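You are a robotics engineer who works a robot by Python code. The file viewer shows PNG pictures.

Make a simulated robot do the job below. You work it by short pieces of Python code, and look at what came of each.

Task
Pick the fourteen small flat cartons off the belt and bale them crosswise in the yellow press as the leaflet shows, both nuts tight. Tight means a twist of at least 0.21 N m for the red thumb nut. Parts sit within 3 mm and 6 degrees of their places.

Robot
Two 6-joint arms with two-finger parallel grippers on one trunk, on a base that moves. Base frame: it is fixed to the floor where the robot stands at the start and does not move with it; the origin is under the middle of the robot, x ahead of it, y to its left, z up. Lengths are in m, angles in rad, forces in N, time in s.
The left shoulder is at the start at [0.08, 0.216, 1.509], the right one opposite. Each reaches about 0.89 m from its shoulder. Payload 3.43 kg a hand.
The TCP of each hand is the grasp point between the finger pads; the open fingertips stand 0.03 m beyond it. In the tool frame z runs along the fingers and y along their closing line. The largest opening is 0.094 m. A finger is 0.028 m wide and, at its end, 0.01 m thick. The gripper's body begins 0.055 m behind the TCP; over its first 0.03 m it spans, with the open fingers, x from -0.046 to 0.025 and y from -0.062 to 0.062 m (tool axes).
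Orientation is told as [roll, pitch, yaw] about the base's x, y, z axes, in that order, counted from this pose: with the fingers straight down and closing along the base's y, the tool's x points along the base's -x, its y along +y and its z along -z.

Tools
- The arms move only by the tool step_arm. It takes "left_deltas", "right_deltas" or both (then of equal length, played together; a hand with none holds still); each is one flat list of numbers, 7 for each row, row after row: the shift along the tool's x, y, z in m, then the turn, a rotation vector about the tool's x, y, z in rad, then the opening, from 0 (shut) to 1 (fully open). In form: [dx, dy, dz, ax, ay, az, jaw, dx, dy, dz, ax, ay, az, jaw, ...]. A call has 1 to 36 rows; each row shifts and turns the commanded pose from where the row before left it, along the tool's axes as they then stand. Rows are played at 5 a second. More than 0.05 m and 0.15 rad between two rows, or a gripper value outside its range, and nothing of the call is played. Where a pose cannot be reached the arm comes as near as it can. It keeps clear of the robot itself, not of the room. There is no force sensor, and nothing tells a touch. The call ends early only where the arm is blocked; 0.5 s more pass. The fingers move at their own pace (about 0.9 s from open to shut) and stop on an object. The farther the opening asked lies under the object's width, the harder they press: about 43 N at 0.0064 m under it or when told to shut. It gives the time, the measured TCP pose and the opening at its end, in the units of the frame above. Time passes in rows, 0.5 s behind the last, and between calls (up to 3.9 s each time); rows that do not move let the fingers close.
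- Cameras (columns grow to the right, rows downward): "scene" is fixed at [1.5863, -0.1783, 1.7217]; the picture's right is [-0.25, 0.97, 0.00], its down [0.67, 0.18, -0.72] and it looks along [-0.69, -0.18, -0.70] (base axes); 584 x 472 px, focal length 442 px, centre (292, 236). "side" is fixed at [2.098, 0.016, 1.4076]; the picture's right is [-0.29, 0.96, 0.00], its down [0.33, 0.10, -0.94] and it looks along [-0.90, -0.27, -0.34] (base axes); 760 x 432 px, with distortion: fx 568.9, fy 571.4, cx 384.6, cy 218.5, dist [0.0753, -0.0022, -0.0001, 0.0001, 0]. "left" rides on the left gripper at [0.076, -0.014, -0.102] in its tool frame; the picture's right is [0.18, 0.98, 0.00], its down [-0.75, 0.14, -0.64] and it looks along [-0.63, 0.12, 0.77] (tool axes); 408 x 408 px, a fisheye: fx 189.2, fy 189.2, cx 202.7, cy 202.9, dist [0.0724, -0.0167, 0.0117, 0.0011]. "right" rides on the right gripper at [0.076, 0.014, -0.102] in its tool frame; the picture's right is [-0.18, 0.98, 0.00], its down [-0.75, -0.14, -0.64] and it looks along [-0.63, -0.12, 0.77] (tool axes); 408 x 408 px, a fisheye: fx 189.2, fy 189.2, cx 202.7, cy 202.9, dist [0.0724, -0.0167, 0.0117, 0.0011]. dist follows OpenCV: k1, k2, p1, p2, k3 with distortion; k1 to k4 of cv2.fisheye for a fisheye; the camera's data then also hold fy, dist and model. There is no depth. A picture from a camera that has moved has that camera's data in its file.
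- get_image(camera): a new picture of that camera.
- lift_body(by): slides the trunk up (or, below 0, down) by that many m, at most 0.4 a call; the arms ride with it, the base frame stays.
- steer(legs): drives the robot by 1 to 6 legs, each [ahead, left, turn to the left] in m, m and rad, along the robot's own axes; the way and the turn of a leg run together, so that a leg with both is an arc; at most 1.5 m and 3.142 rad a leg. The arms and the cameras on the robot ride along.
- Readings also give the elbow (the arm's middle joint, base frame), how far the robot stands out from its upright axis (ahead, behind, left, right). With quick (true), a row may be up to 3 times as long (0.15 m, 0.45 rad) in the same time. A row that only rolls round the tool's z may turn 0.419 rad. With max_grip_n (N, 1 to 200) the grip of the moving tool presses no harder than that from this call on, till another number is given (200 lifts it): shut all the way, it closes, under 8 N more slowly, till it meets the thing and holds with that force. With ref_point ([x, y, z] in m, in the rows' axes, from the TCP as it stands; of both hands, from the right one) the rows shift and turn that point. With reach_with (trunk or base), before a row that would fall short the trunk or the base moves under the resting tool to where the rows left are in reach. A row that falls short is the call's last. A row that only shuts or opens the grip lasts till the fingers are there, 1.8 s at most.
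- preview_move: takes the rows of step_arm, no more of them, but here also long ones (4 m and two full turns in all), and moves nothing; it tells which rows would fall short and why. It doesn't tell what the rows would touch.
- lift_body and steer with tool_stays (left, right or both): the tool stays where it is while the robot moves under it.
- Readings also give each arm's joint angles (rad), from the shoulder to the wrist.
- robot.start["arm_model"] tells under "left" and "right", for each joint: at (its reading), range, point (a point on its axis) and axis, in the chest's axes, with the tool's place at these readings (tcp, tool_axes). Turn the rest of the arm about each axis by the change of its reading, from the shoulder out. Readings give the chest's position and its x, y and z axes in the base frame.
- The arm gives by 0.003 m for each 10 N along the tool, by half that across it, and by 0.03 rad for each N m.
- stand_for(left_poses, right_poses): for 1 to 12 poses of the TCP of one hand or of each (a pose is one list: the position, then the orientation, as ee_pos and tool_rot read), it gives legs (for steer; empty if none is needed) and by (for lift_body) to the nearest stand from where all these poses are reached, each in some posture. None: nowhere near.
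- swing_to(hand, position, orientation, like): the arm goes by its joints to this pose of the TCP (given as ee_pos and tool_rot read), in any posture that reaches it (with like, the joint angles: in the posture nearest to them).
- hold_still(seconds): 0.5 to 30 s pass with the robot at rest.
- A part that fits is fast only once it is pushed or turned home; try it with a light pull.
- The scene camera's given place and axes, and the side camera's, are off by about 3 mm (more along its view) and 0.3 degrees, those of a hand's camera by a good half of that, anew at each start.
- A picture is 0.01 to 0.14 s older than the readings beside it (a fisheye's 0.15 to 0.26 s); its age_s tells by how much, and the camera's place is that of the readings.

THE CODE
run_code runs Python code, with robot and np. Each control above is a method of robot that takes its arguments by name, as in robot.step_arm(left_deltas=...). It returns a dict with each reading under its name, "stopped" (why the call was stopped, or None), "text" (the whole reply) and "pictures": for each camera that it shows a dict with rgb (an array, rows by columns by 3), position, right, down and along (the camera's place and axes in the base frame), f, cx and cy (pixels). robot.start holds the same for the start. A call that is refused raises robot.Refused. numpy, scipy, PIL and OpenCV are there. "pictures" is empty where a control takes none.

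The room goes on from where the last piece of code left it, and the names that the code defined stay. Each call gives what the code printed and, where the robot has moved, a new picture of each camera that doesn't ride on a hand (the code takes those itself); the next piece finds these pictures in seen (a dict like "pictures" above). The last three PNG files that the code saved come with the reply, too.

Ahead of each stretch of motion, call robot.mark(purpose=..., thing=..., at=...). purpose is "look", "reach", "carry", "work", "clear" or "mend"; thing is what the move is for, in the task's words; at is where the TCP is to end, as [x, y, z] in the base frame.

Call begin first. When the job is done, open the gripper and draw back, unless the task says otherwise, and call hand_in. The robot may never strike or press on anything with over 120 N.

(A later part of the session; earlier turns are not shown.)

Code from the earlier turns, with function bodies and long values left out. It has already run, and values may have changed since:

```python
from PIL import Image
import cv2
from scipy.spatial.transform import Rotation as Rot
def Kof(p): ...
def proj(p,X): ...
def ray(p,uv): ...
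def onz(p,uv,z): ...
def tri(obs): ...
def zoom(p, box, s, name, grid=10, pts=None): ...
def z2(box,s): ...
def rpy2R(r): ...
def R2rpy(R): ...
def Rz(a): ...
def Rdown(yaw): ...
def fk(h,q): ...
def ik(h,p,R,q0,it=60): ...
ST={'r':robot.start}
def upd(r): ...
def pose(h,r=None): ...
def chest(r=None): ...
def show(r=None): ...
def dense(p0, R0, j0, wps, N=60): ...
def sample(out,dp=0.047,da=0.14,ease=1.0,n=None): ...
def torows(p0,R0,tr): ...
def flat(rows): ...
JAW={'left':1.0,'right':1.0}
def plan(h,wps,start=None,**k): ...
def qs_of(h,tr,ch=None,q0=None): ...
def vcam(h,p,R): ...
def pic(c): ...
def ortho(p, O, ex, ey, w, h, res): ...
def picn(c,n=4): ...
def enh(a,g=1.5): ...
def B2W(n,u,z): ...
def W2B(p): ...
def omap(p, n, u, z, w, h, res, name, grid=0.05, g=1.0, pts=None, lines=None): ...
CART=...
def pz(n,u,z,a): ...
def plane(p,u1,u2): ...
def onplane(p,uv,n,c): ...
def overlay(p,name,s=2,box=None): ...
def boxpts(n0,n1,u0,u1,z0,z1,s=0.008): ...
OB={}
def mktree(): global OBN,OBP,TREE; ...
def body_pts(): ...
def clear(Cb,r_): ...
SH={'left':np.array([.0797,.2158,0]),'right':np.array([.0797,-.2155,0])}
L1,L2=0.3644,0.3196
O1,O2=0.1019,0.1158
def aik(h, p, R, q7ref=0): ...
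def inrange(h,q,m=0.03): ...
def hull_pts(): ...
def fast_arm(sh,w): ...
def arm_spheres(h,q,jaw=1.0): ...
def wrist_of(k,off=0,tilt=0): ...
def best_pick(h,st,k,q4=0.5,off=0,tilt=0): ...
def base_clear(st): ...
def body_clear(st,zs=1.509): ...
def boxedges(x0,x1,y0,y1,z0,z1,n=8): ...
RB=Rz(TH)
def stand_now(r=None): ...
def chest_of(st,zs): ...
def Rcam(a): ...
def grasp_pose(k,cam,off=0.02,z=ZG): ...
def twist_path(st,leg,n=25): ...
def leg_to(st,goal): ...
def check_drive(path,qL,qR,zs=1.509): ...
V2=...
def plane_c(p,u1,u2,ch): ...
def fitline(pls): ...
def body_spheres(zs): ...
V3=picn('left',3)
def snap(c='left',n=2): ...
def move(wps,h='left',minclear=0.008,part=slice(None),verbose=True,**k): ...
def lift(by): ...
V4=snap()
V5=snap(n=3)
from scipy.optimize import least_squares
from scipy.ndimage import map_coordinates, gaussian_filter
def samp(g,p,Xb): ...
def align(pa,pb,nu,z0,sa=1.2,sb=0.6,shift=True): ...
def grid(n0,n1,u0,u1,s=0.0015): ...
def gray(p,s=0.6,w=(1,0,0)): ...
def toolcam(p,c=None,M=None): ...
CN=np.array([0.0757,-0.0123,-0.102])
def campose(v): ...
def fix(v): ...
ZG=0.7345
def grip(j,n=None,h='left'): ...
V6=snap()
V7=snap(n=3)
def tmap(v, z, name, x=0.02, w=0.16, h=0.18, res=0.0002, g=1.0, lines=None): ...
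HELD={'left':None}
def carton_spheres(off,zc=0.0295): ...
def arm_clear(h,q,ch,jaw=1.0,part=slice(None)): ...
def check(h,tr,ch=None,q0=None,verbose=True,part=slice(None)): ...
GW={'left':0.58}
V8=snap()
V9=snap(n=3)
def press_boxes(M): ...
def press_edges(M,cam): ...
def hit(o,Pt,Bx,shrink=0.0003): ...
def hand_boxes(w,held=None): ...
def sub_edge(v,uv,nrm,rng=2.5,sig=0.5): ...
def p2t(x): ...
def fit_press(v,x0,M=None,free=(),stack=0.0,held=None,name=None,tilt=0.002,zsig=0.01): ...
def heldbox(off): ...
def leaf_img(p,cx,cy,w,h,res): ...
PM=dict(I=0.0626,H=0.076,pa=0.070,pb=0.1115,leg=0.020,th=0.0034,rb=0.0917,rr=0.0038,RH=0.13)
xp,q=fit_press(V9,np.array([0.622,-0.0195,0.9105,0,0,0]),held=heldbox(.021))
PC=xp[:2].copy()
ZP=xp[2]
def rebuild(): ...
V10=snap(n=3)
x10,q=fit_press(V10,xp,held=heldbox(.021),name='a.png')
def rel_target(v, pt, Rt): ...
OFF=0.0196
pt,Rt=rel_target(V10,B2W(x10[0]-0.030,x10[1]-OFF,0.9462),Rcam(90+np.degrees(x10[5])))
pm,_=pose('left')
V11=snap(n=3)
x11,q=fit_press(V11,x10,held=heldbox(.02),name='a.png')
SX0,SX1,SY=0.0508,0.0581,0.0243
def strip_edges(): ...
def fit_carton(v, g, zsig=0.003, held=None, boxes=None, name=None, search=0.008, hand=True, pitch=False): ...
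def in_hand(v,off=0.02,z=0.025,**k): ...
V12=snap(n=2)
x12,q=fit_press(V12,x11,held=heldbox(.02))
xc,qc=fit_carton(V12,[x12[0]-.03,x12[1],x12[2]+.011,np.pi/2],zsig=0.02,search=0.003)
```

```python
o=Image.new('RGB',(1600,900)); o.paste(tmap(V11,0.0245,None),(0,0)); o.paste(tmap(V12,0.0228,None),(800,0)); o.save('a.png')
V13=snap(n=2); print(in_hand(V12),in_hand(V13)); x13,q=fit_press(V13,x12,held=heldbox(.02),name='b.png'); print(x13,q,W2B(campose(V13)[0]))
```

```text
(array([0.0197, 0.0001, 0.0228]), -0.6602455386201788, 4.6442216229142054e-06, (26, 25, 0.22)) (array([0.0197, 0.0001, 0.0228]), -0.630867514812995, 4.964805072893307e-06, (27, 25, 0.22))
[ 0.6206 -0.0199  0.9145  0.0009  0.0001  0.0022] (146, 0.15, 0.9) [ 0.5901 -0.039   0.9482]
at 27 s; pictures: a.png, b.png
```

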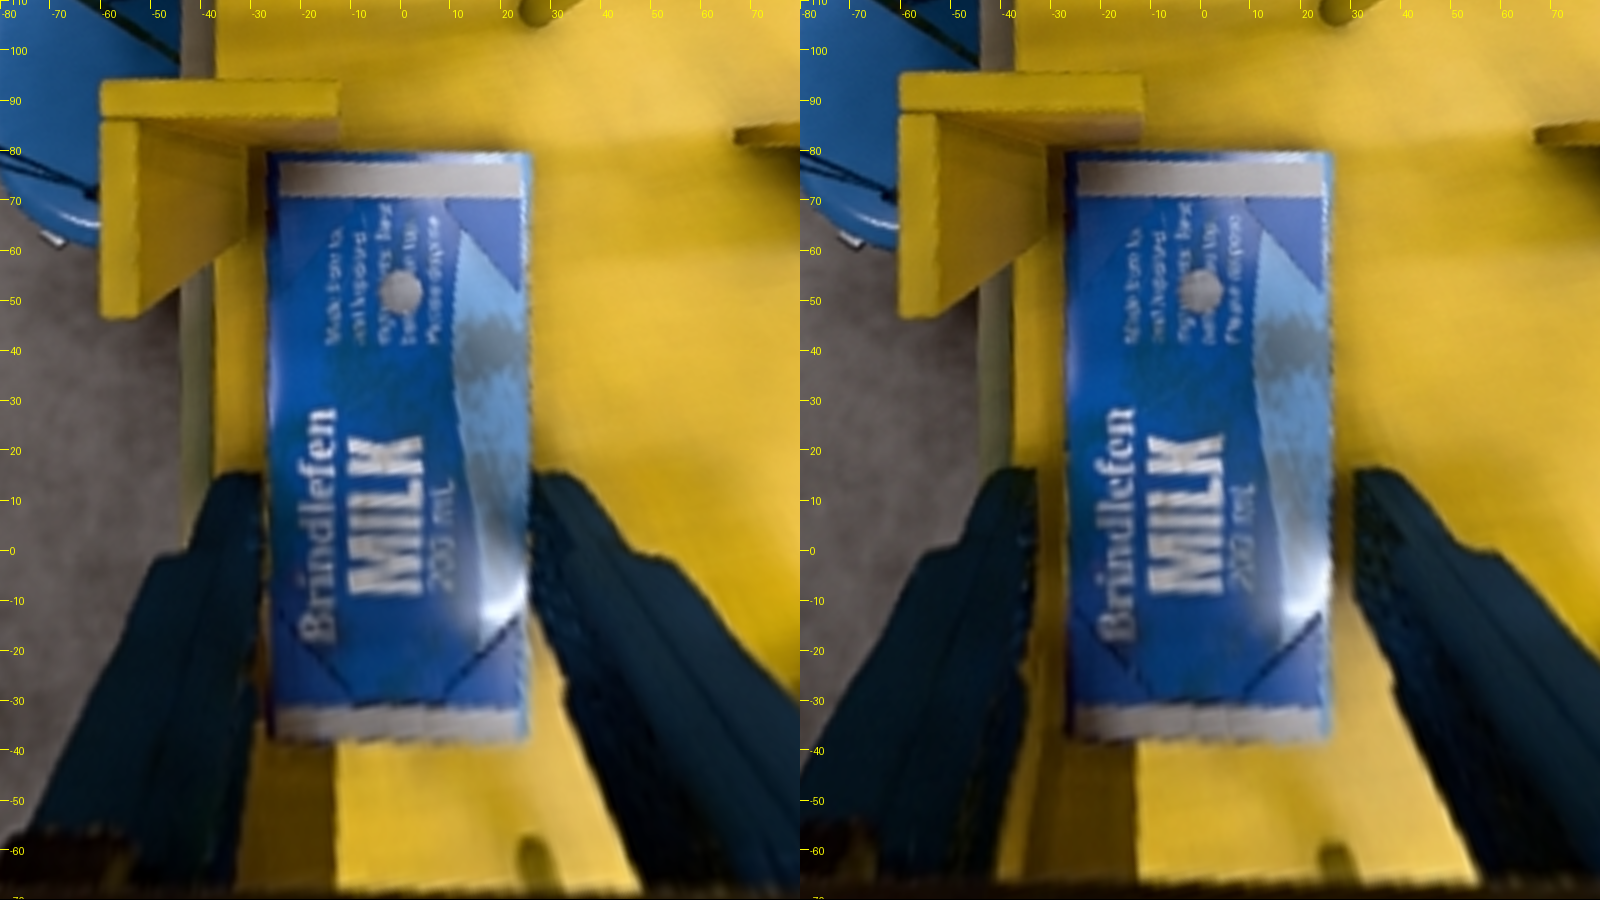

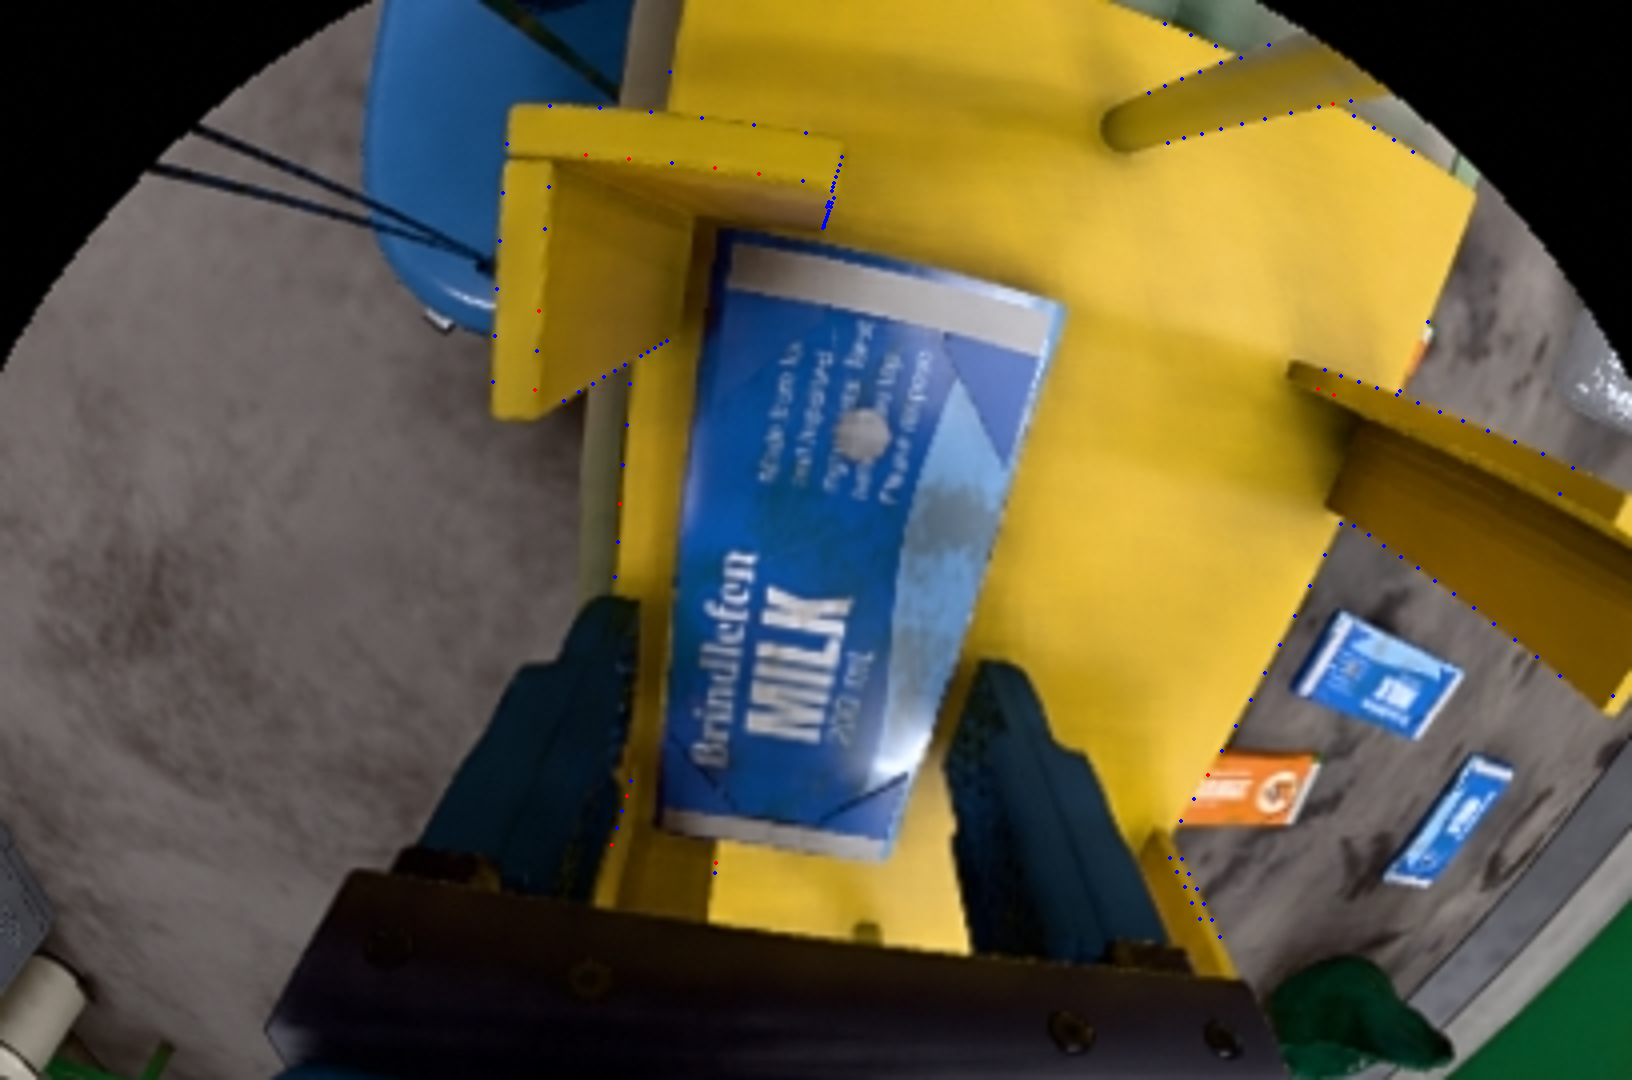

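```python
def white(rgb):
    a=rgb.astype(float); mn=a.min(2); return mn*(mn/np.maximum(a.max(2),1))**2
def fit_carton(v,g,zsig=0.003,held=None,boxes=None,search=0.008,hand=True,pitch=False):
    c=fix(v) if hand else v; Pt,Dr=strip_edges(); x=np.r_[g,0.].astype(float)
    if 'w2' not in v: v['w2']=gaussian_filter(white(v['rgb']),0.5)
    Wd=lambda x,P_:(P_@(Rz(x[3])@Rot.from_rotvec([0,x[4],0]).as_matrix()).T+x[:3])@RB.T
    def vis(W):
        uv=proj(c,W); ok=(uv.min(1)>3)&(uv[:,0]<v['rgb'].shape[1]-4)&(uv[:,1]<v['rgb'].shape[0]-4)
        if hand:
            tp,tR=campose(v); ok&=~hit(CN,(W-tp)@tR,hand_boxes(v['r']['left_gripper_width'],held))&(np.hypot(uv[:,0]-203,uv[:,1]-203)<226)
        if boxes is not None: ok&=~hit(W2B(c['position']),W2B(W),boxes,-0.0005)
        return ok
    if search:
        ins=np.array([[s*xx,y,0] for s in(-1,1) for xx in(.0525,.0565) for y in(-.023,-.0215,-.015,-.005,.005,.015,.0215,.023)]); outs=np.array([[s*.0485,y,0] for s in(-1,1) for y in np.linspace(-.022,.022,7)]+[[s*xx,y,0] for s in(-1,1) for xx in(.0525,.0565) for y in(-.0258,.0258)])
        oi,oo=vis(Wd(x,ins)),vis(Wd(x,outs)); P_=np.vstack([ins[oi],outs[oo]]); best=None
        gg=np.arange(-search,search+1e-6,.0007); Dl=np.array([[a,b,0] for a in gg for b in gg])@RB.T
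        for da in np.radians([-4,-3,-2,-1,0,1,2,3,4]):
            W=Wd(x+[0,0,0,da,0],P_); uv=proj(c,(W[None]+Dl[:,None]).reshape(-1,3)); a=map_coordinates(v['w2'],[uv[:,1],uv[:,0]],order=1).reshape(len(Dl),-1)
            sc=a[:,:oi.sum()].mean(1)-a[:,oi.sum():].mean(1); k=np.argmax(sc)
            if best is None or sc[k]>best[0]: best=(sc[k],x+np.r_[W2B(Dl[k]),da,0])
        x=best[1]
    vv={'rgb':np.dstack([v['rgb'].min(2),v['rgb'].min(2),white(v['rgb'])*1.5])}
    for rng in(1.5,1.3,1.2):
        W=Wd(x,Pt); uv=proj(c,W); tg=proj(c,Wd(x,Pt+1e-3*Dr))-uv; tg/=np.linalg.norm(tg,axis=1)[:,None]; nrm=np.c_[-tg[:,1],tg[:,0]]
        off,gr=sub_edge(vv,uv,nrm,rng); ok=vis(W)&(gr>20); tgt=uv+off[:,None]*nrm
        r=least_squares(lambda x:np.r_[((proj(c,Wd(x,Pt))-tgt)*nrm).sum(1)[ok],np.repeat((x[2]-g[2])/zsig*.1,4),x[4]*(10 if pitch else 1e4)],x,loss='cauchy',f_scale=0.4,x_scale=[1e-3,1e-3,1e-3,1e-2,1e-2]); x=r.x
    res=r.fun[:ok.sum()]
    return x,(int(ok[:32].sum()),int(ok[32:].sum()),round(float(np.median(np.abs(res))),2))
xc,qc=fit_carton(V12,[x12[0]-.03,x12[1],x12[2]+.011,np.pi/2],zsig=0.02,search=0.003); print((xc[:3]-x12[:3])*1e3,np.degrees(xc[3]-x12[5]),qc)
for v in(V7,V11): print(in_hand(v))
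ZT=0.7092
for k,vs in {'B4':(V3,V4,V5,V8),'O3':(V2,V3,V4),'O4':(V3,V4,V9),'O1':(V2,V3),'B1':(V2,V3),'B2':(V2,V9),'O2':(V3,V4,V9),'B5':(V2,V9,V10)}.items():
    n,u,a=CART[k]
    for v in vs:
        x,q=fit_carton(v,[n,u,ZT,np.radians(a)],zsig=0.001,held=heldbox(.02) if any(v is w for w in(V8,V9,V10)) else None); print(k,x[:3],round(np.degrees(x[3]),1),q)
```

```text
[-27.6956   0.6243  10.7651] 89.93331927078832 (26, 27, 0.32)
(array([ 0.0195, -0.0003,  0.025 ]), -0.503143110088137, 6.863819159937441e-06, (31, 32, 0.31))
(array([0.0196, 0.0011, 0.0246]), 0.9100592248197199, 4.432736250915126e-06, (23, 31, 0.28))
B4 [ 0.9506 -0.0798  0.7094] -3.9 (28, 29, 0.1)
B4 [ 0.9509 -0.0787  0.7087] -3.8 (30, 30, 0.16)
B4 [ 0.951  -0.0801  0.7101] -3.9 (32, 27, 0.29)
B4 [ 0.9516 -0.0792  0.7105] -3.7 (32, 31, 0.26)
O3 [0.8334 0.0475 0.7141] 82.1 (32, 31, 0.13)
O3 [0.8339 0.0504 0.7118] 82.9 (32, 32, 0.19)
O3 [0.8342 0.0515 0.7102] 82.9 (27, 32, 0.26)
O4 [ 0.8868 -0.1774  0.7109] 10.5 (32, 32, 0.14)
O4 [ 0.887  -0.1763  0.7102] 10.2 (32, 31, 0.12)
O4 [ 0.8861 -0.1774  0.7098] 10.4 (0, 32, 0.08)
O1 [0.8227 0.264  0.7167] 89.1 (32, 32, 0.06)
O1 [0.823  0.2688 0.7135] 89.3 (32, 32, 0.09)
B1 [0.8559 0.407  0.7145] -0.4 (32, 28, 0.14)
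B1 [0.8549 0.4167 0.7112] 0.3 (32, 32, 0.08)
B2 [1.1172 0.2206 0.7123] 89.7 (32, 32, 0.13)
B2 [1.1213 0.2274 0.71  ] 89.6 (32, 0, 0.11)
O2 [1.1514 0.0643 0.7114] 90.4 (32, 32, 0.13)
O2 [1.1521 0.0649 0.7105] 89.9 (32, 32, 0.16)
O2 [1.1524 0.065  0.7113] 89.8 (32, 32, 0.09)
B5 [ 1.0994 -0.1736  0.711 ] 90.2 (31, 29, 0.12)
B5 [ 1.102  -0.1681  0.7096] 90.8 (30, 29, 0.09)
B5 [ 1.0986 -0.1679  0.7104] 91.8 (28, 30, 0.09)
at 27 s; pictures: none, as the robot has not moved
```

```python
RES=0.0005
def patch(v,x,mx=0.0,hand=True,held=None,boxes=None):
    c=fix(v) if hand else v
    a,b=np.meshgrid(np.arange(-.060-mx,.0601+mx,RES),np.arange(-.026-mx,.0261+mx,RES),indexing='ij')
    W=(np.c_[a.ravel(),b.ravel(),np.zeros(a.size)]@Rz(x[3]).T+x[:3])@RB.T; uv=proj(c,W)
    if 'lg' not in v: v['lg']=np.sqrt(v['rgb'].min(2).astype(np.float32)+8)
    im=cv2.remap(v['lg'],uv[:,0].reshape(a.shape).astype(np.float32),uv[:,1].reshape(a.shape).astype(np.float32),cv2.INTER_CUBIC)
    ok=(uv.min(1)>2)&(uv[:,0]<v['rgb'].shape[1]-3)&(uv[:,1]<v['rgb'].shape[0]-3)
    if hand:
        tp,tR=campose(v); hb=hand_boxes(v['r']['left_gripper_width'],held); ok&=~hit(CN,(W-tp)@tR,hb)&(np.hypot(uv[:,0]-203,uv[:,1]-203)<228)
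    if boxes is not None: ok&=~hit(W2B(c['position']),W2B(W),boxes,-0.0005)
    return im,ok.reshape(a.shape)
def dog(im,m,s1,s2):
    m=m.astype(np.float32); g=lambda s:gaussian_filter(im*m,s)/np.maximum(gaussian_filter(m,s),1e-3); return ((g(s1)-g(s2))*m).astype(np.float32)
TPL={}
def make_tpl(col,v,x): TPL[col]=patch(v,x)[0]
def match(v,col,g,search=0.006,angs=(-4,4),**k):
    c=fix(v) if k.get('hand',True) else v; px=np.linalg.norm(RB@np.array(g[:3])-c['position'])/c['f']; s1=max(1.0,0.5*px/RES); s2=max(6,3*s1)
    Tm=dog(TPL[col],np.ones_like(TPL[col],bool),np.hypot(s1,0.4*max(0,px-0.0007)/RES),s2); x=np.array(g[:4],float)
    def one(x,mx):
        im,m=patch(v,x,mx,**k); I=dog(im,m,s1,s2); m=m.astype(np.float32)
        Tc=Tm[3:-3,3:-3]; num=cv2.matchTemplate(I,Tc,cv2.TM_CCORR); den=np.sqrt(np.maximum(cv2.matchTemplate(I*I,np.ones_like(Tc),cv2.TM_CCORR)*cv2.matchTemplate(m,Tc*Tc,cv2.TM_CCORR),1e-6)); sc=num/den
        i,j=np.unravel_index(np.argmax(sc[1:-1,1:-1]),(sc.shape[0]-2,sc.shape[1]-2)); i+=1;j+=1
        pk=lambda a,b,c:float(np.clip(0.5*(a-c)/min(a-2*b+c,-1e-9),-1,1)); di=i+pk(*sc[i-1:i+2,j])-(sc.shape[0]-1)/2; dj=j+pk(*sc[i,j-1:j+2])-(sc.shape[1]-1)/2
        y=x.copy(); y[:3]+=Rz(x[3])@[di*RES,dj*RES,0]; return float(sc[i,j]),y,float(m.mean())
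    r=[one(x+[0,0,0,np.radians(a)],search) for a in np.arange(angs[0],angs[1]+.1,1.0)]; s,x,_=max(r,key=lambda t:t[0])
    r=[one(x+[0,0,0,np.radians(a)],0.001) for a in(-.6,0,.6)]; sc=[t[0] for t in r]; a=np.clip(0.5*(sc[0]-sc[2])/min(sc[0]-2*sc[1]+sc[2],-1e-9),-1,1)*.6
    s,x,cov=one(x+[0,0,0,np.radians(a)],0.001); return x,(round(s,2),round(cov,2))
def locate(v,col,g,search=0.006,fitz=True,zsig=0.01,**k):
    x,q=match(v,col,g,search,**k); q2=None
    if fitz:
        for _ in range(2):
            xe,q2=fit_carton(v,x,zsig=zsig,search=0,**k)
            if min(q2[:2])<10: break
            x=x.copy(); c=W2B(fix(v)['position']); x[:3]=c+(x[:3]-c)*(xe[2]-c[2])/(x[2]-c[2]); x,q=match(v,col,x,0.002,angs=(-1,1),**k)
    return x,(q,q2)
tp,tR=campose(V7); d=W2B(tR[:,0]); make_tpl('B',V7,np.r_[W2B(tp+tR@[0.0196,-0.0002,0.0246]),np.arctan2(d[1],d[0])-np.radians(0.35)])
def in_hand(v,col='B',off=0.02,z=0.025,flip=False):
    tp,tR=campose(v); b=W2B(tp+tR@[off,0,z]); d=W2B(tR[:,0]); a=np.arctan2(d[1],d[0])+(np.pi if flip else 0); x,q=locate(v,col,np.r_[b,a])
    return tR.T@(RB@x[:3]-tp),round(float(np.degrees(x[3]-a)),2),q
for v in(V7,V10,V11,V12): print(in_hand(v))
xc,qc=locate(V12,'B',[x12[0]-.028,x12[1],x12[2]+.011,np.pi/2]); print((xc[:3]-x12[:3])*1e3,np.degrees(xc[3]-x12[5]),qc)
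for v in(V3,V4,V5,V8): print(locate(v,'B',[0.95,-0.081,0.709,np.radians(177)]))
```

```text
(array([ 0.0195, -0.0002,  0.025 ]), -0.33, ((0.99, 0.98), (31, 32, 0.32)))
(array([ 0.0197, -0.0002,  0.0242]), -0.28, ((0.9, 0.98), (31, 31, 0.28)))
(array([ 0.0192, -0.0001,  0.0254]), -0.33, ((0.88, 0.98), (29, 31, 0.27)))
(array([ 0.0197, -0.0002,  0.0229]), -0.32, ((0.87, 1.0), (27, 28, 0.28)))
[-30.7111   0.6042  10.8632] 89.72849310470716 ((0.87, 1.0), (27, 28, 0.28))
(array([ 0.9506, -0.0798,  0.7094,  3.0786]), ((0.86, 1.0), (28, 28, 0.1)))
(array([ 0.9508, -0.0789,  0.7086,  3.0774]), ((0.85, 1.0), (30, 30, 0.16)))
(array([ 0.9509, -0.0805,  0.7101,  3.0705]), ((0.83, 0.99), (27, 32, 0.28)))
(array([ 0.9515, -0.0793,  0.7105,  3.0728]), ((0.86, 1.0), (31, 32, 0.25)))
at 27 s; pictures: none, as the robot has not moved
```

```python
CART.update(B4=(0.951,-0.0796,176.1),O3=(0.834,0.051,82.9),O4=(0.887,-0.177,10.3),O1=(0.823,0.269,-90.7),B1=(0.855,0.417,0.3),B2=(1.121,0.227,89.6),O2=(1.152,0.065,-90),B5=(1.101,-0.168,-89))
XP=np.array([0.621,-0.0201,0.913,0,0,0.001]); PC=XP[:2].copy(); ZP=0.913; PM['th']=0.0033; rebuild()
def zs_for(p,q4=0.72,st=None):
    st=stand_now()[0] if st is None else st; sh=Rz(st[2])@SH['left']+[st[0],st[1],0]; b=W2B(p); r=np.linalg.norm((b-sh)[:2]); dd=np.sqrt(L1**2+L2**2+2*L1*L2*np.cos(q4-O1-O2))
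    return min(1.509,b[2]+0.205+np.sqrt(dd*dd-r*r))
def cam_az():
    d=W2B(pose('left')[1][:,0]); return np.degrees(np.arctan2(d[1],d[0]))
pg,Rg=grasp_pose('B4',176.1,off=0.02,z=ZG); dz=1.509-zs_for(pg); print(dz)
b=W2B(pose('left')[0])
robot.mark(purpose='reach',thing='second blue carton',at=[float(x) for x in pg])
move([dict(p=B2W(b[0],b[1],1.0),r=0.03),dict(p=B2W(0.74,b[1],1.02),j=0.84,r=0.08),dict(p=pg+[0,0,0.035+dz],R=Rg)],minclear=0.004)
lift(-dz); pic('left'); V=snap(); x,q=locate(V,'B',[*CART['B4'][:2],ZT,np.radians(176.1)]); print(x,q,W2B(campose(V)[0]))
```

```text
0.11169326273233282
left rows 16 ikerr 0.0000 clear 0.004 ('posts', 32) row 4 margins [1.4  0.91 9.   0.45 2.86 0.09 2.38] maxdq [0.16 0.07 0.   0.14 0.   0.11 0.16] qend [ 0.46  0.4   0.    0.95 -0.   -1.36  0.62]
Traceback (most recent call last):
  File "code43", line 12, in <module>
    move([dict(p=B2W(b[0],b[1],1.0),r=0.03),dict(p=B2W(0.74,b[1],1.02),j=0.84,r=0.08),dict(p=pg+[0,0,0.035+dz],R=Rg)],minclear=0.004)
    ~~~~^^^^^^^^^^^^^^^^^^^^^^^^^^^^^^^^^^^^^^^^^^^^^^^^^^^^^^^^^^^^^^^^^^^^^^^^^^^^^^^^^^^^^^^^^^^^^^^^^^^^^^^^^^^^^^^^^^^^^^^^^^^^^
  File "code27", line 8, in move
    assert E.max()<0.001,'ik'; assert min(c[0] for c in cl)>minclear,'clearance'
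                                      ^^^^^^^^^^^^^^^^^^^^^^^^^^^^^^
AssertionError: clearance
at 27 s; pictures: none, as the robot has not moved
```

```python
move([dict(p=B2W(b[0],b[1],1.025),r=0.04),dict(p=B2W(0.77,b[1],1.03),j=0.84,r=0.07),dict(p=pg+[0,0,0.035+dz],R=Rg)],minclear=0.004)
lift(-dz); pic('left'); V=snap(); x,q=locate(V,'B',[*CART['B4'][:2],ZT,np.radians(176.1)]); print(x,q,W2B(campose(V)[0]))
```

```text
left rows 17 ikerr 0.0000 clear 0.009 ('posts', 31) row 0 margins [1.4  0.91 9.   0.4  2.86 0.04 2.38] maxdq [0.16 0.07 0.   0.14 0.   0.14 0.16] qend [ 0.46  0.4   0.    0.95 -0.   -1.36  0.62]
  at [ 0.9708 -0.0818  0.8803] err mm [-0.2 -0.9 -0.9] rot mrad [1. 8. 3.] w 0.078 zs 1.5084 t 31.1
  lift -0.112 -> 1.3971 tcp [ 0.971  -0.0818  0.7686] None t 33.0
[ 0.9517 -0.0803  0.7109  3.0742] ((0.9, 1.0), (31, 32, 0.34)) [ 0.9719 -0.0821  0.7703]
at 33 s; pictures: scene, side
```

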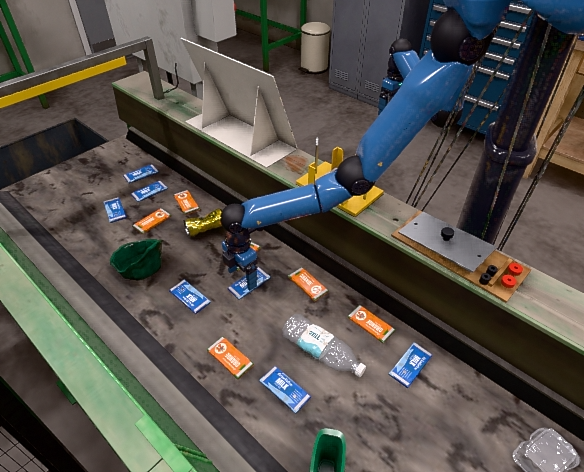

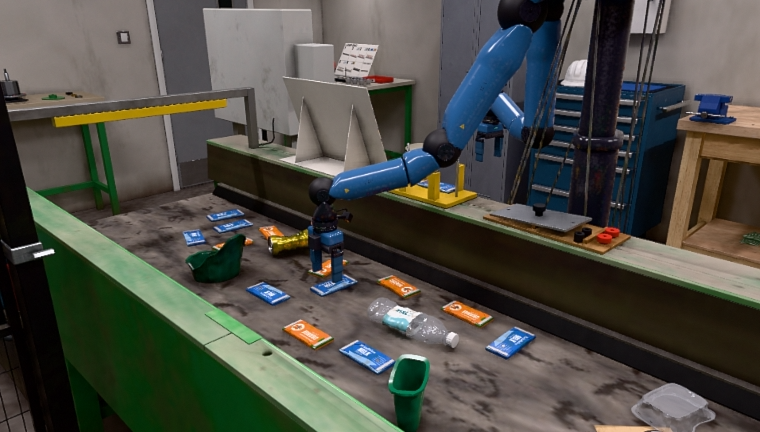

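```python
def descend_grip(V,x,off=0.02,ztop=0.0250,flip=False,col='B'):
    a=x[3]+(np.pi if flip else 0); d=np.array([np.cos(a),np.sin(a),0])
    pt,Rt=rel_target(V,RB@(x[:3]-off*d+[0,0,ztop]),Rcam(np.degrees(a)))
    move([dict(p=pt,R=Rt,j=0.76,v=0.45)],minclear=0.002,verbose=False)
    grip(0,15); w=ST['r']['left_gripper_width']; assert 0.05<w<0.058,w
    GW['left']=0.58; HELD['left']=carton_spheres(off); v=snap(); print('  in hand',in_hand(v,col,off,flip=flip)); return v
v=descend_grip(V,x)
robot.mark(purpose='carry',thing='second blue carton',at=[float(t) for t in B2W(PC[0]+0.03,PC[1]-0.02,0.955)])
lift(dz); v=snap(); ih=in_hand(v); print(ih)
move([dict(p=B2W(0.85,-0.05,1.032),R=Rcam(105),r=0.1),dict(p=B2W(0.75,PC[1]-ih[0][0],1.032),R=Rcam(90),r=0.04),dict(p=B2W(PC[0]+0.03,PC[1]-ih[0][0],1.031))],minclear=0.003)
pic('left'); V=snap(n=3); ih=in_hand(V); xp,q=fit_press(V,XP,held=heldbox(.02),stack=0.011,name='a.png'); print(ih,xp,q,W2B(campose(V)[0]))
```

```text
at [ 0.9691 -0.0817  0.7336] err mm [-1.7 -0.3 -0.6] rot mrad [ 3. -4. -6.] w 0.0716 zs 1.397 t 34.4
  grip 0.0546 [ 0.9689 -0.0818  0.7338] None t 36.3
  in hand (array([ 0.0191, -0.0003,  0.0251]), -0.05, ((0.93, 0.98), (32, 32, 0.31)))
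  lift 0.112 -> 1.5075 tcp [ 0.9701 -0.0817  0.8455] None t 38.2
(array([ 0.0192, -0.0003,  0.0249]), -0.09, ((0.93, 0.98), (30, 32, 0.31)))
left rows 14 ikerr 0.0001 clear 0.008 ('posts', 62) row 13 margins [1.42 0.94 9.   0.38 2.86 0.02 2.44] maxdq [0.16 0.08 0.   0.19 0.   0.11 0.15] qend [-0.23 -0.21  0.    2.18 -0.   -1.97 -0.18]
  at [ 0.6527 -0.0361  1.0305] err mm [ 1.7  3.2 -0.5] rot mrad [-6.  5. -3.] w 0.0542 zs 1.5075 t 41.6
(array([ 0.0192, -0.0003,  0.0248]), -0.02, ((0.88, 0.98), (31, 31, 0.33))) [ 0.6215 -0.0205  0.9127  0.0006 -0.0001  0.0011] (164, 0.18, 0.93) [ 0.6538 -0.0358  1.0324]
at 42 s; pictures: scene, side, a.png
```

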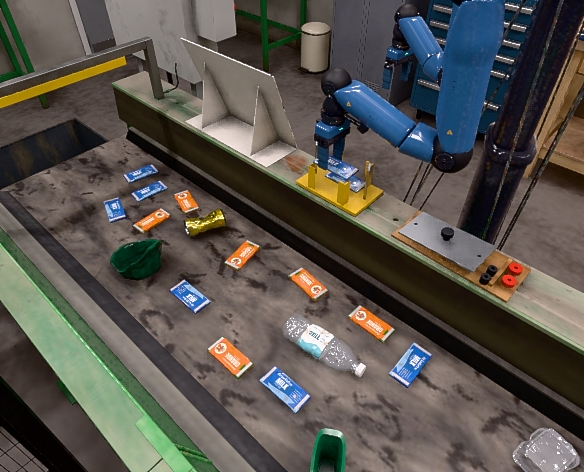

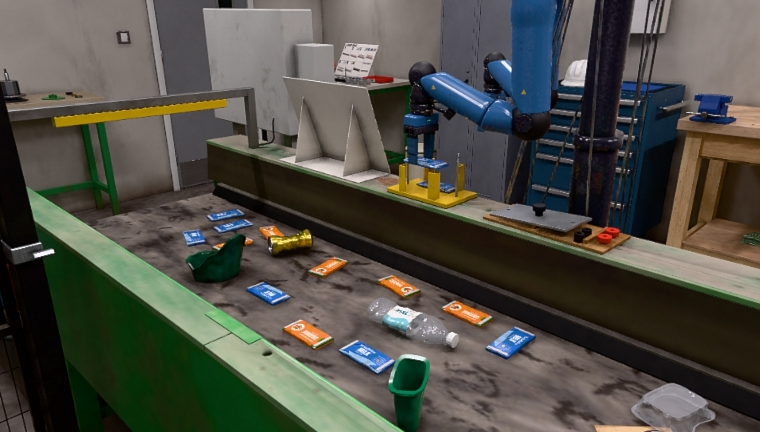

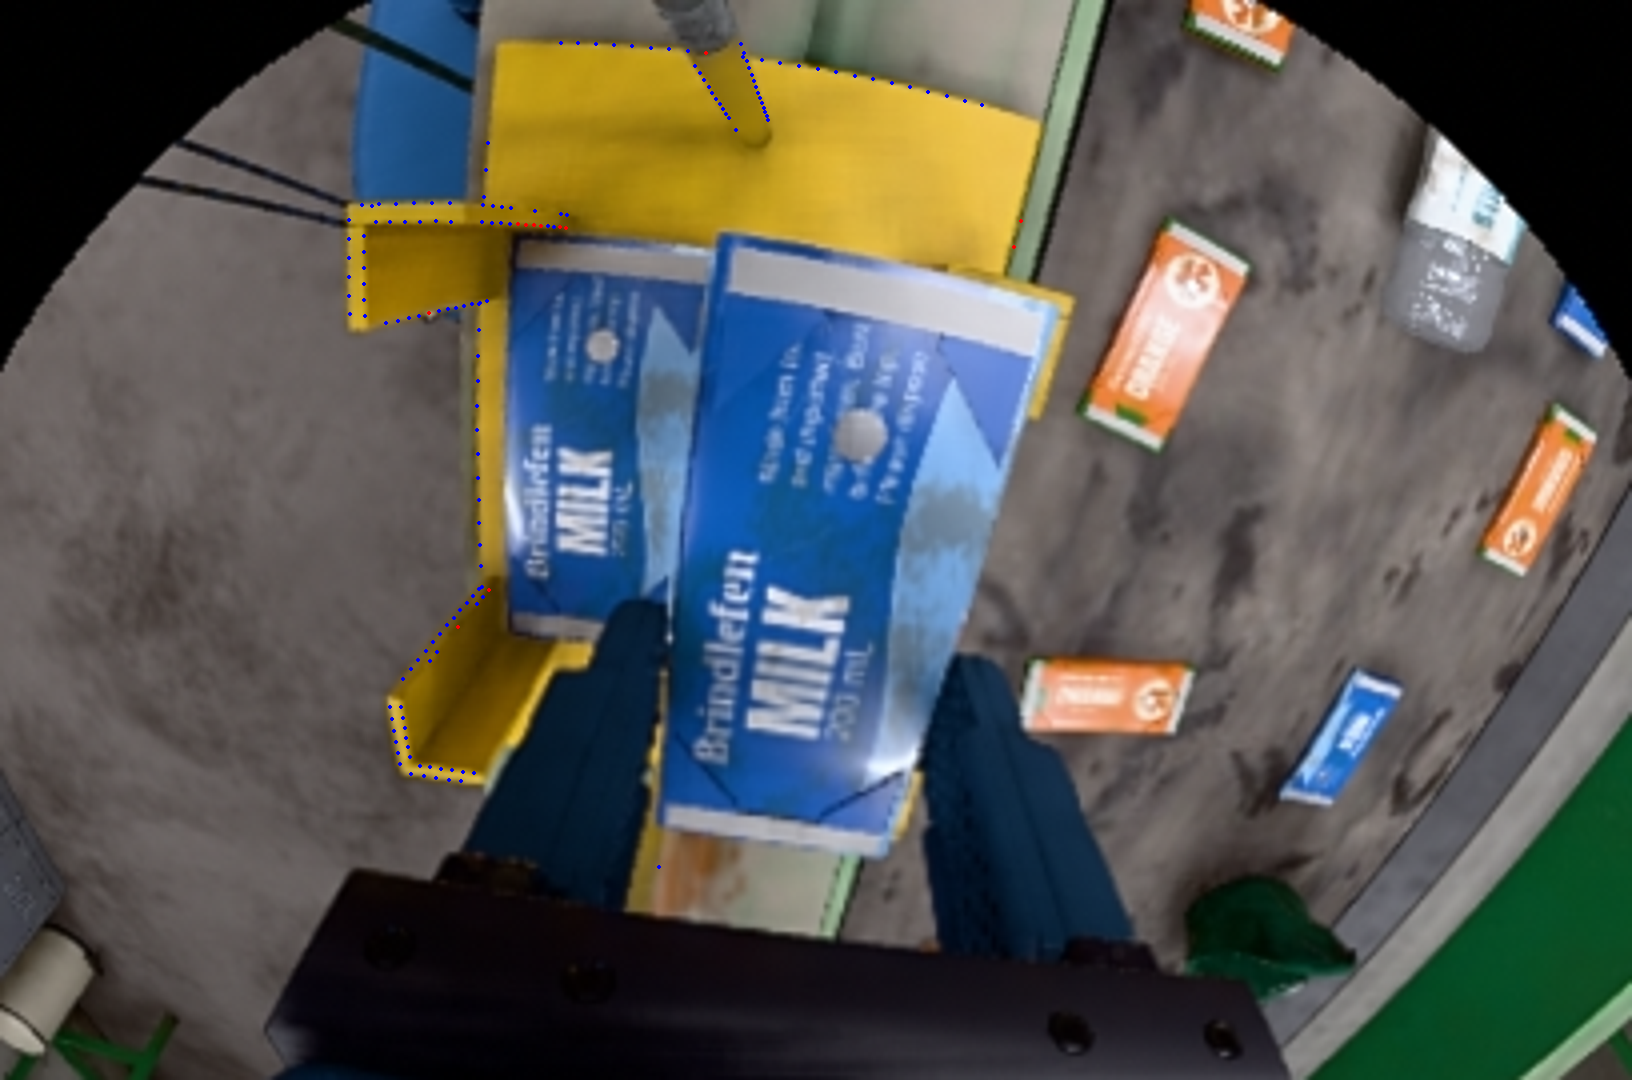

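```python
CMD={}
def rv(R): return Rot.from_matrix(R).as_rotvec()
def rm(v): return Rot.from_rotvec(v).as_matrix()
def cmd(h): return CMD.get(h) or pose(h)
def blend(h,pp,Rp,gp=0.4,gr=0.25):
    pm,Rm=pose(h); CMD[h]=(pp+gp*(pm-pp),rm(gr*rv(Rm@Rp.T))@Rp)
def plan(h,wps,start=None,**k):
    p0,R0=start or cmd(h); return sample(dense(p0,R0,JAW[h],wps),**k)
def move(wps,h='left',minclear=0.008,part=slice(None),verbose=True,gp=0.4,**k):
    pk={a:k.pop(a) for a in('dp','da','ease','n') if a in k}
    tr=plan(h,wps,**pk); Q,E,cl=check(h,tr,verbose=verbose,part=part)
    assert E.max()<0.001,'ik'; assert min(c[0] for c in cl)>minclear,('clearance',min(cl))
    rows=torows(*cmd(h),tr); bad=False
    for i in range(0,len(rows),36):
        r=upd(robot.step_arm(**{h+'_deltas':flat(rows[i:i+36])},**k))
        if r['stopped'] or 'short' in r['text']: print('!!',r['text']); bad=True; break
    JAW[h]=tr[-1][2]; p,R=pose(h); blend(h,tr[-1][0],tr[-1][1],gp)
    print('  at',W2B(p),'err mm',(W2B(p-tr[-1][0])*1e3).round(1),'rot mrad',(W2B(rv(R@tr[-1][1].T))*1e3).round(0),'w',r[h+'_gripper_width'],'zs',r['chest position'][2],'t',r['time_s'])
    if bad: CMD.pop(h); raise RuntimeError('move fell short')
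    return r
def lift(by):
    p,R=cmd('left'); z0=chest()[0][2]; r=upd(robot.lift_body(by=float(by))); dz=r['chest position'][2]-z0; blend('left',p+[0,0,dz if abs(dz-by)>0.002 else by],R); CMD.pop('right',None)
    print('  lift',round(by,3),'->',r['chest position'][2],'tcp',W2B(pose('left')[0]),r['stopped'],'t',r['time_s']); return r
def rel_target(v,pt,Rt):
    pc,Rc=campose(v); pm,Rm=cmd('left'); assert np.linalg.norm(pose('left')[0]-pose('left',v['r'])[0])<0.003
    dyaw=rv(Rt@Rc.T)[2]; yaw=R2rpy(Rm)[2]+dyaw
    return pm+(pt-pc),Rdown(yaw)
CMD['left']=(pose('left')[0],rm(0.5*rv(pose('left')[1]@Rcam(90).T))@Rcam(90))
def slot_target(V,xp,ih,a,b,az,ztcp,flip=False):
    # carton centre to (a,b) in the press; az: camera side; ztcp: TCP over the plate
    ang=np.radians(az)+xp[5]-np.radians(ih[1]); Rt=Rcam(np.degrees(ang))
    c=RB@(xp[:3]+Rz(xp[5])@[a,b,ztcp]); return rel_target(V,c-Rt@[ih[0][0],ih[0][1],0],Rt)
def lower_in(pt,Rt,top=0.004):
    pm,_=cmd('left'); lat=np.linalg.norm((pt-pm)[:2])
    move([dict(p=[pt[0],pt[1],pm[2]-top],R=Rt,r=0.002,v=0.12 if lat>0.002 else 0.25),dict(p=pt+[0,0,0.012],v=0.6,r=0.005),dict(p=pt,v=0.25)],minclear=-0.004,verbose=False,gp=0.2)
def judge(col,a,b,ztop,az_dot,stack,held=None,name=None,n=2):
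    pic('left'); v=snap(n=n); tp,tR=campose(v); xp,q=fit_press(v,XP,held=held if held is not None else heldbox(.02),stack=stack,name=name)
    xc,qc=locate(v,col,[xp[0]+a,xp[1]+b,xp[2]+ztop,np.radians(az_dot)],boxes=press_boxes(PM)[1:]+xp[:3])
    d=Rz(-xp[5])@(xc[:3]-xp[:3]); print('  press',xp[:3],q,'| carton off mm',((d[:2]-[a,b])*1e3).round(1),'top',round(d[2]*1e3,1),'yaw',round(float(np.degrees(xc[3]-xp[5])-az_dot),2),qc,'tips',round((W2B(tp)[2]-.03-xp[2])*1e3,1)); return v,xp,d
pt,Rt=slot_target(V,xp,ih,0.030,0,90,0.0109+0.0012+0.03); print(W2B(pt-cmd('left')[0]))
lower_in(pt,Rt); v,xq,d=judge('B',0.03,0,0.017,90,0.011,name='a.png')
```

```text
[-0.0021 -0.0038 -0.0776]
  at [ 0.65   -0.0409  0.9549] err mm [-0.7 -1.   2. ] rot mrad [-3. -0. -3.] w 0.0542 zs 1.5075 t 43.3
  press [ 0.6224 -0.02    0.9128] (137, 0.17, 0.89) | carton off mm [-0.8 -0.6] top 17.8 yaw -0.05 ((0.88, 0.98), (28, 31, 0.33)) tips 12.7
at 43 s; pictures: scene, side, a.png
```

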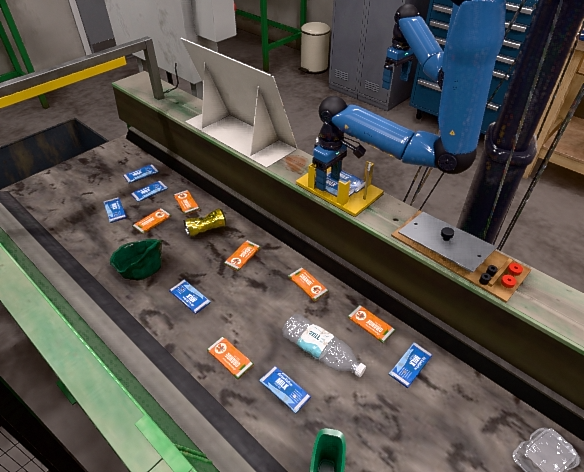

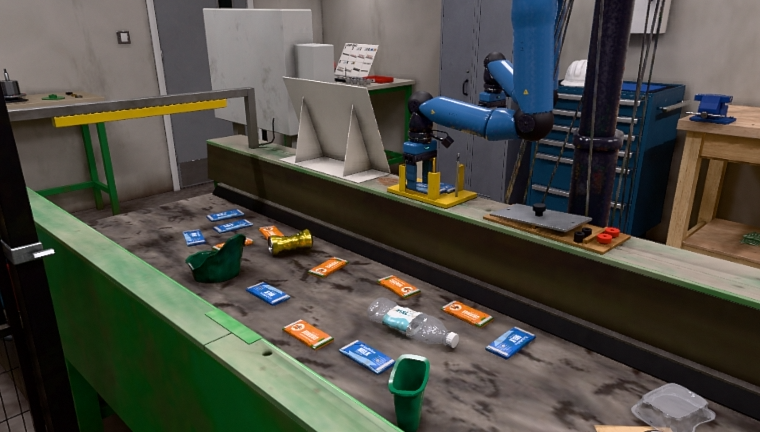

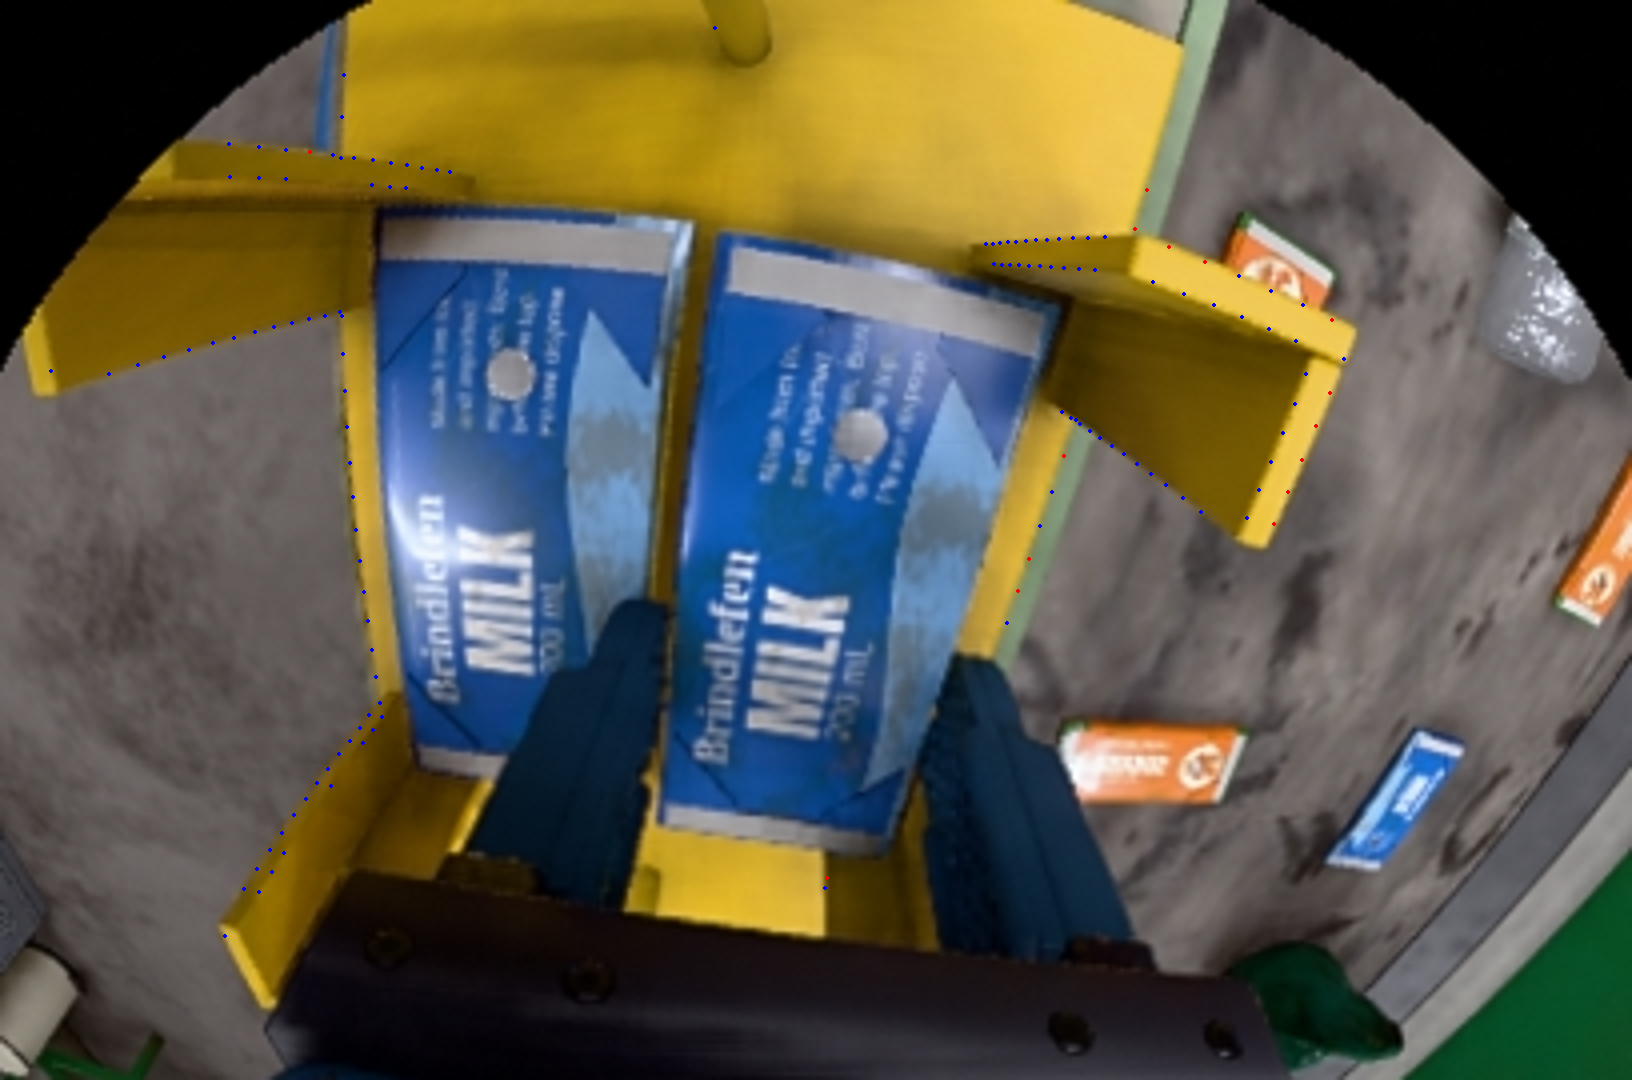

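```python
def release(thing,j=0.67):
    robot.mark(purpose='clear',thing=thing,at=[float(x) for x in pose('left')[0]+[0,0,0.07]])
    grip(j); HELD['left']=None; GW['left']=0
def other(v,xp,col,a,b,ztop,az):
    xc,qc=locate(v,col,[xp[0]+a,xp[1]+b,xp[2]+ztop,np.radians(az)],boxes=press_boxes(PM)[1:]+xp[:3]); d=Rz(-xp[5])@(xc[:3]-xp[:3])
    print('  neighbour off mm',((d[:2]-[a,b])*1e3).round(1),'top',round(d[2]*1e3,1),'yaw',round(float(np.degrees(xc[3]-xp[5])-az),2),qc)
other(v,xq,'B',-0.03,0,0.011,90)
release('second blue carton'); v,xq,d=judge('B',0.03,0,0.011,90,0.011,name='a.png'); other(v,xq,'B',-0.03,0,0.011,90)
```

```text
neighbour off mm [-0.7  0.6] top 11.6 yaw -0.37 ((0.81, 0.8), (11, 32, 0.28))
  grip 0.0635 [ 0.6501 -0.0411  0.9547] None t 44.0
  press [ 0.6224 -0.0198  0.9126] (142, 0.15, 0.86) | carton off mm [-0.4 -0.9] top 11.2 yaw 0.08 ((0.87, 1.0), (28, 31, 0.34)) tips 12.7
  neighbour off mm [-1.2  0.5] top 11.0 yaw -0.25 ((0.82, 0.75), (7, 31, 0.22))
at 44 s; pictures: scene, side, a.png
```

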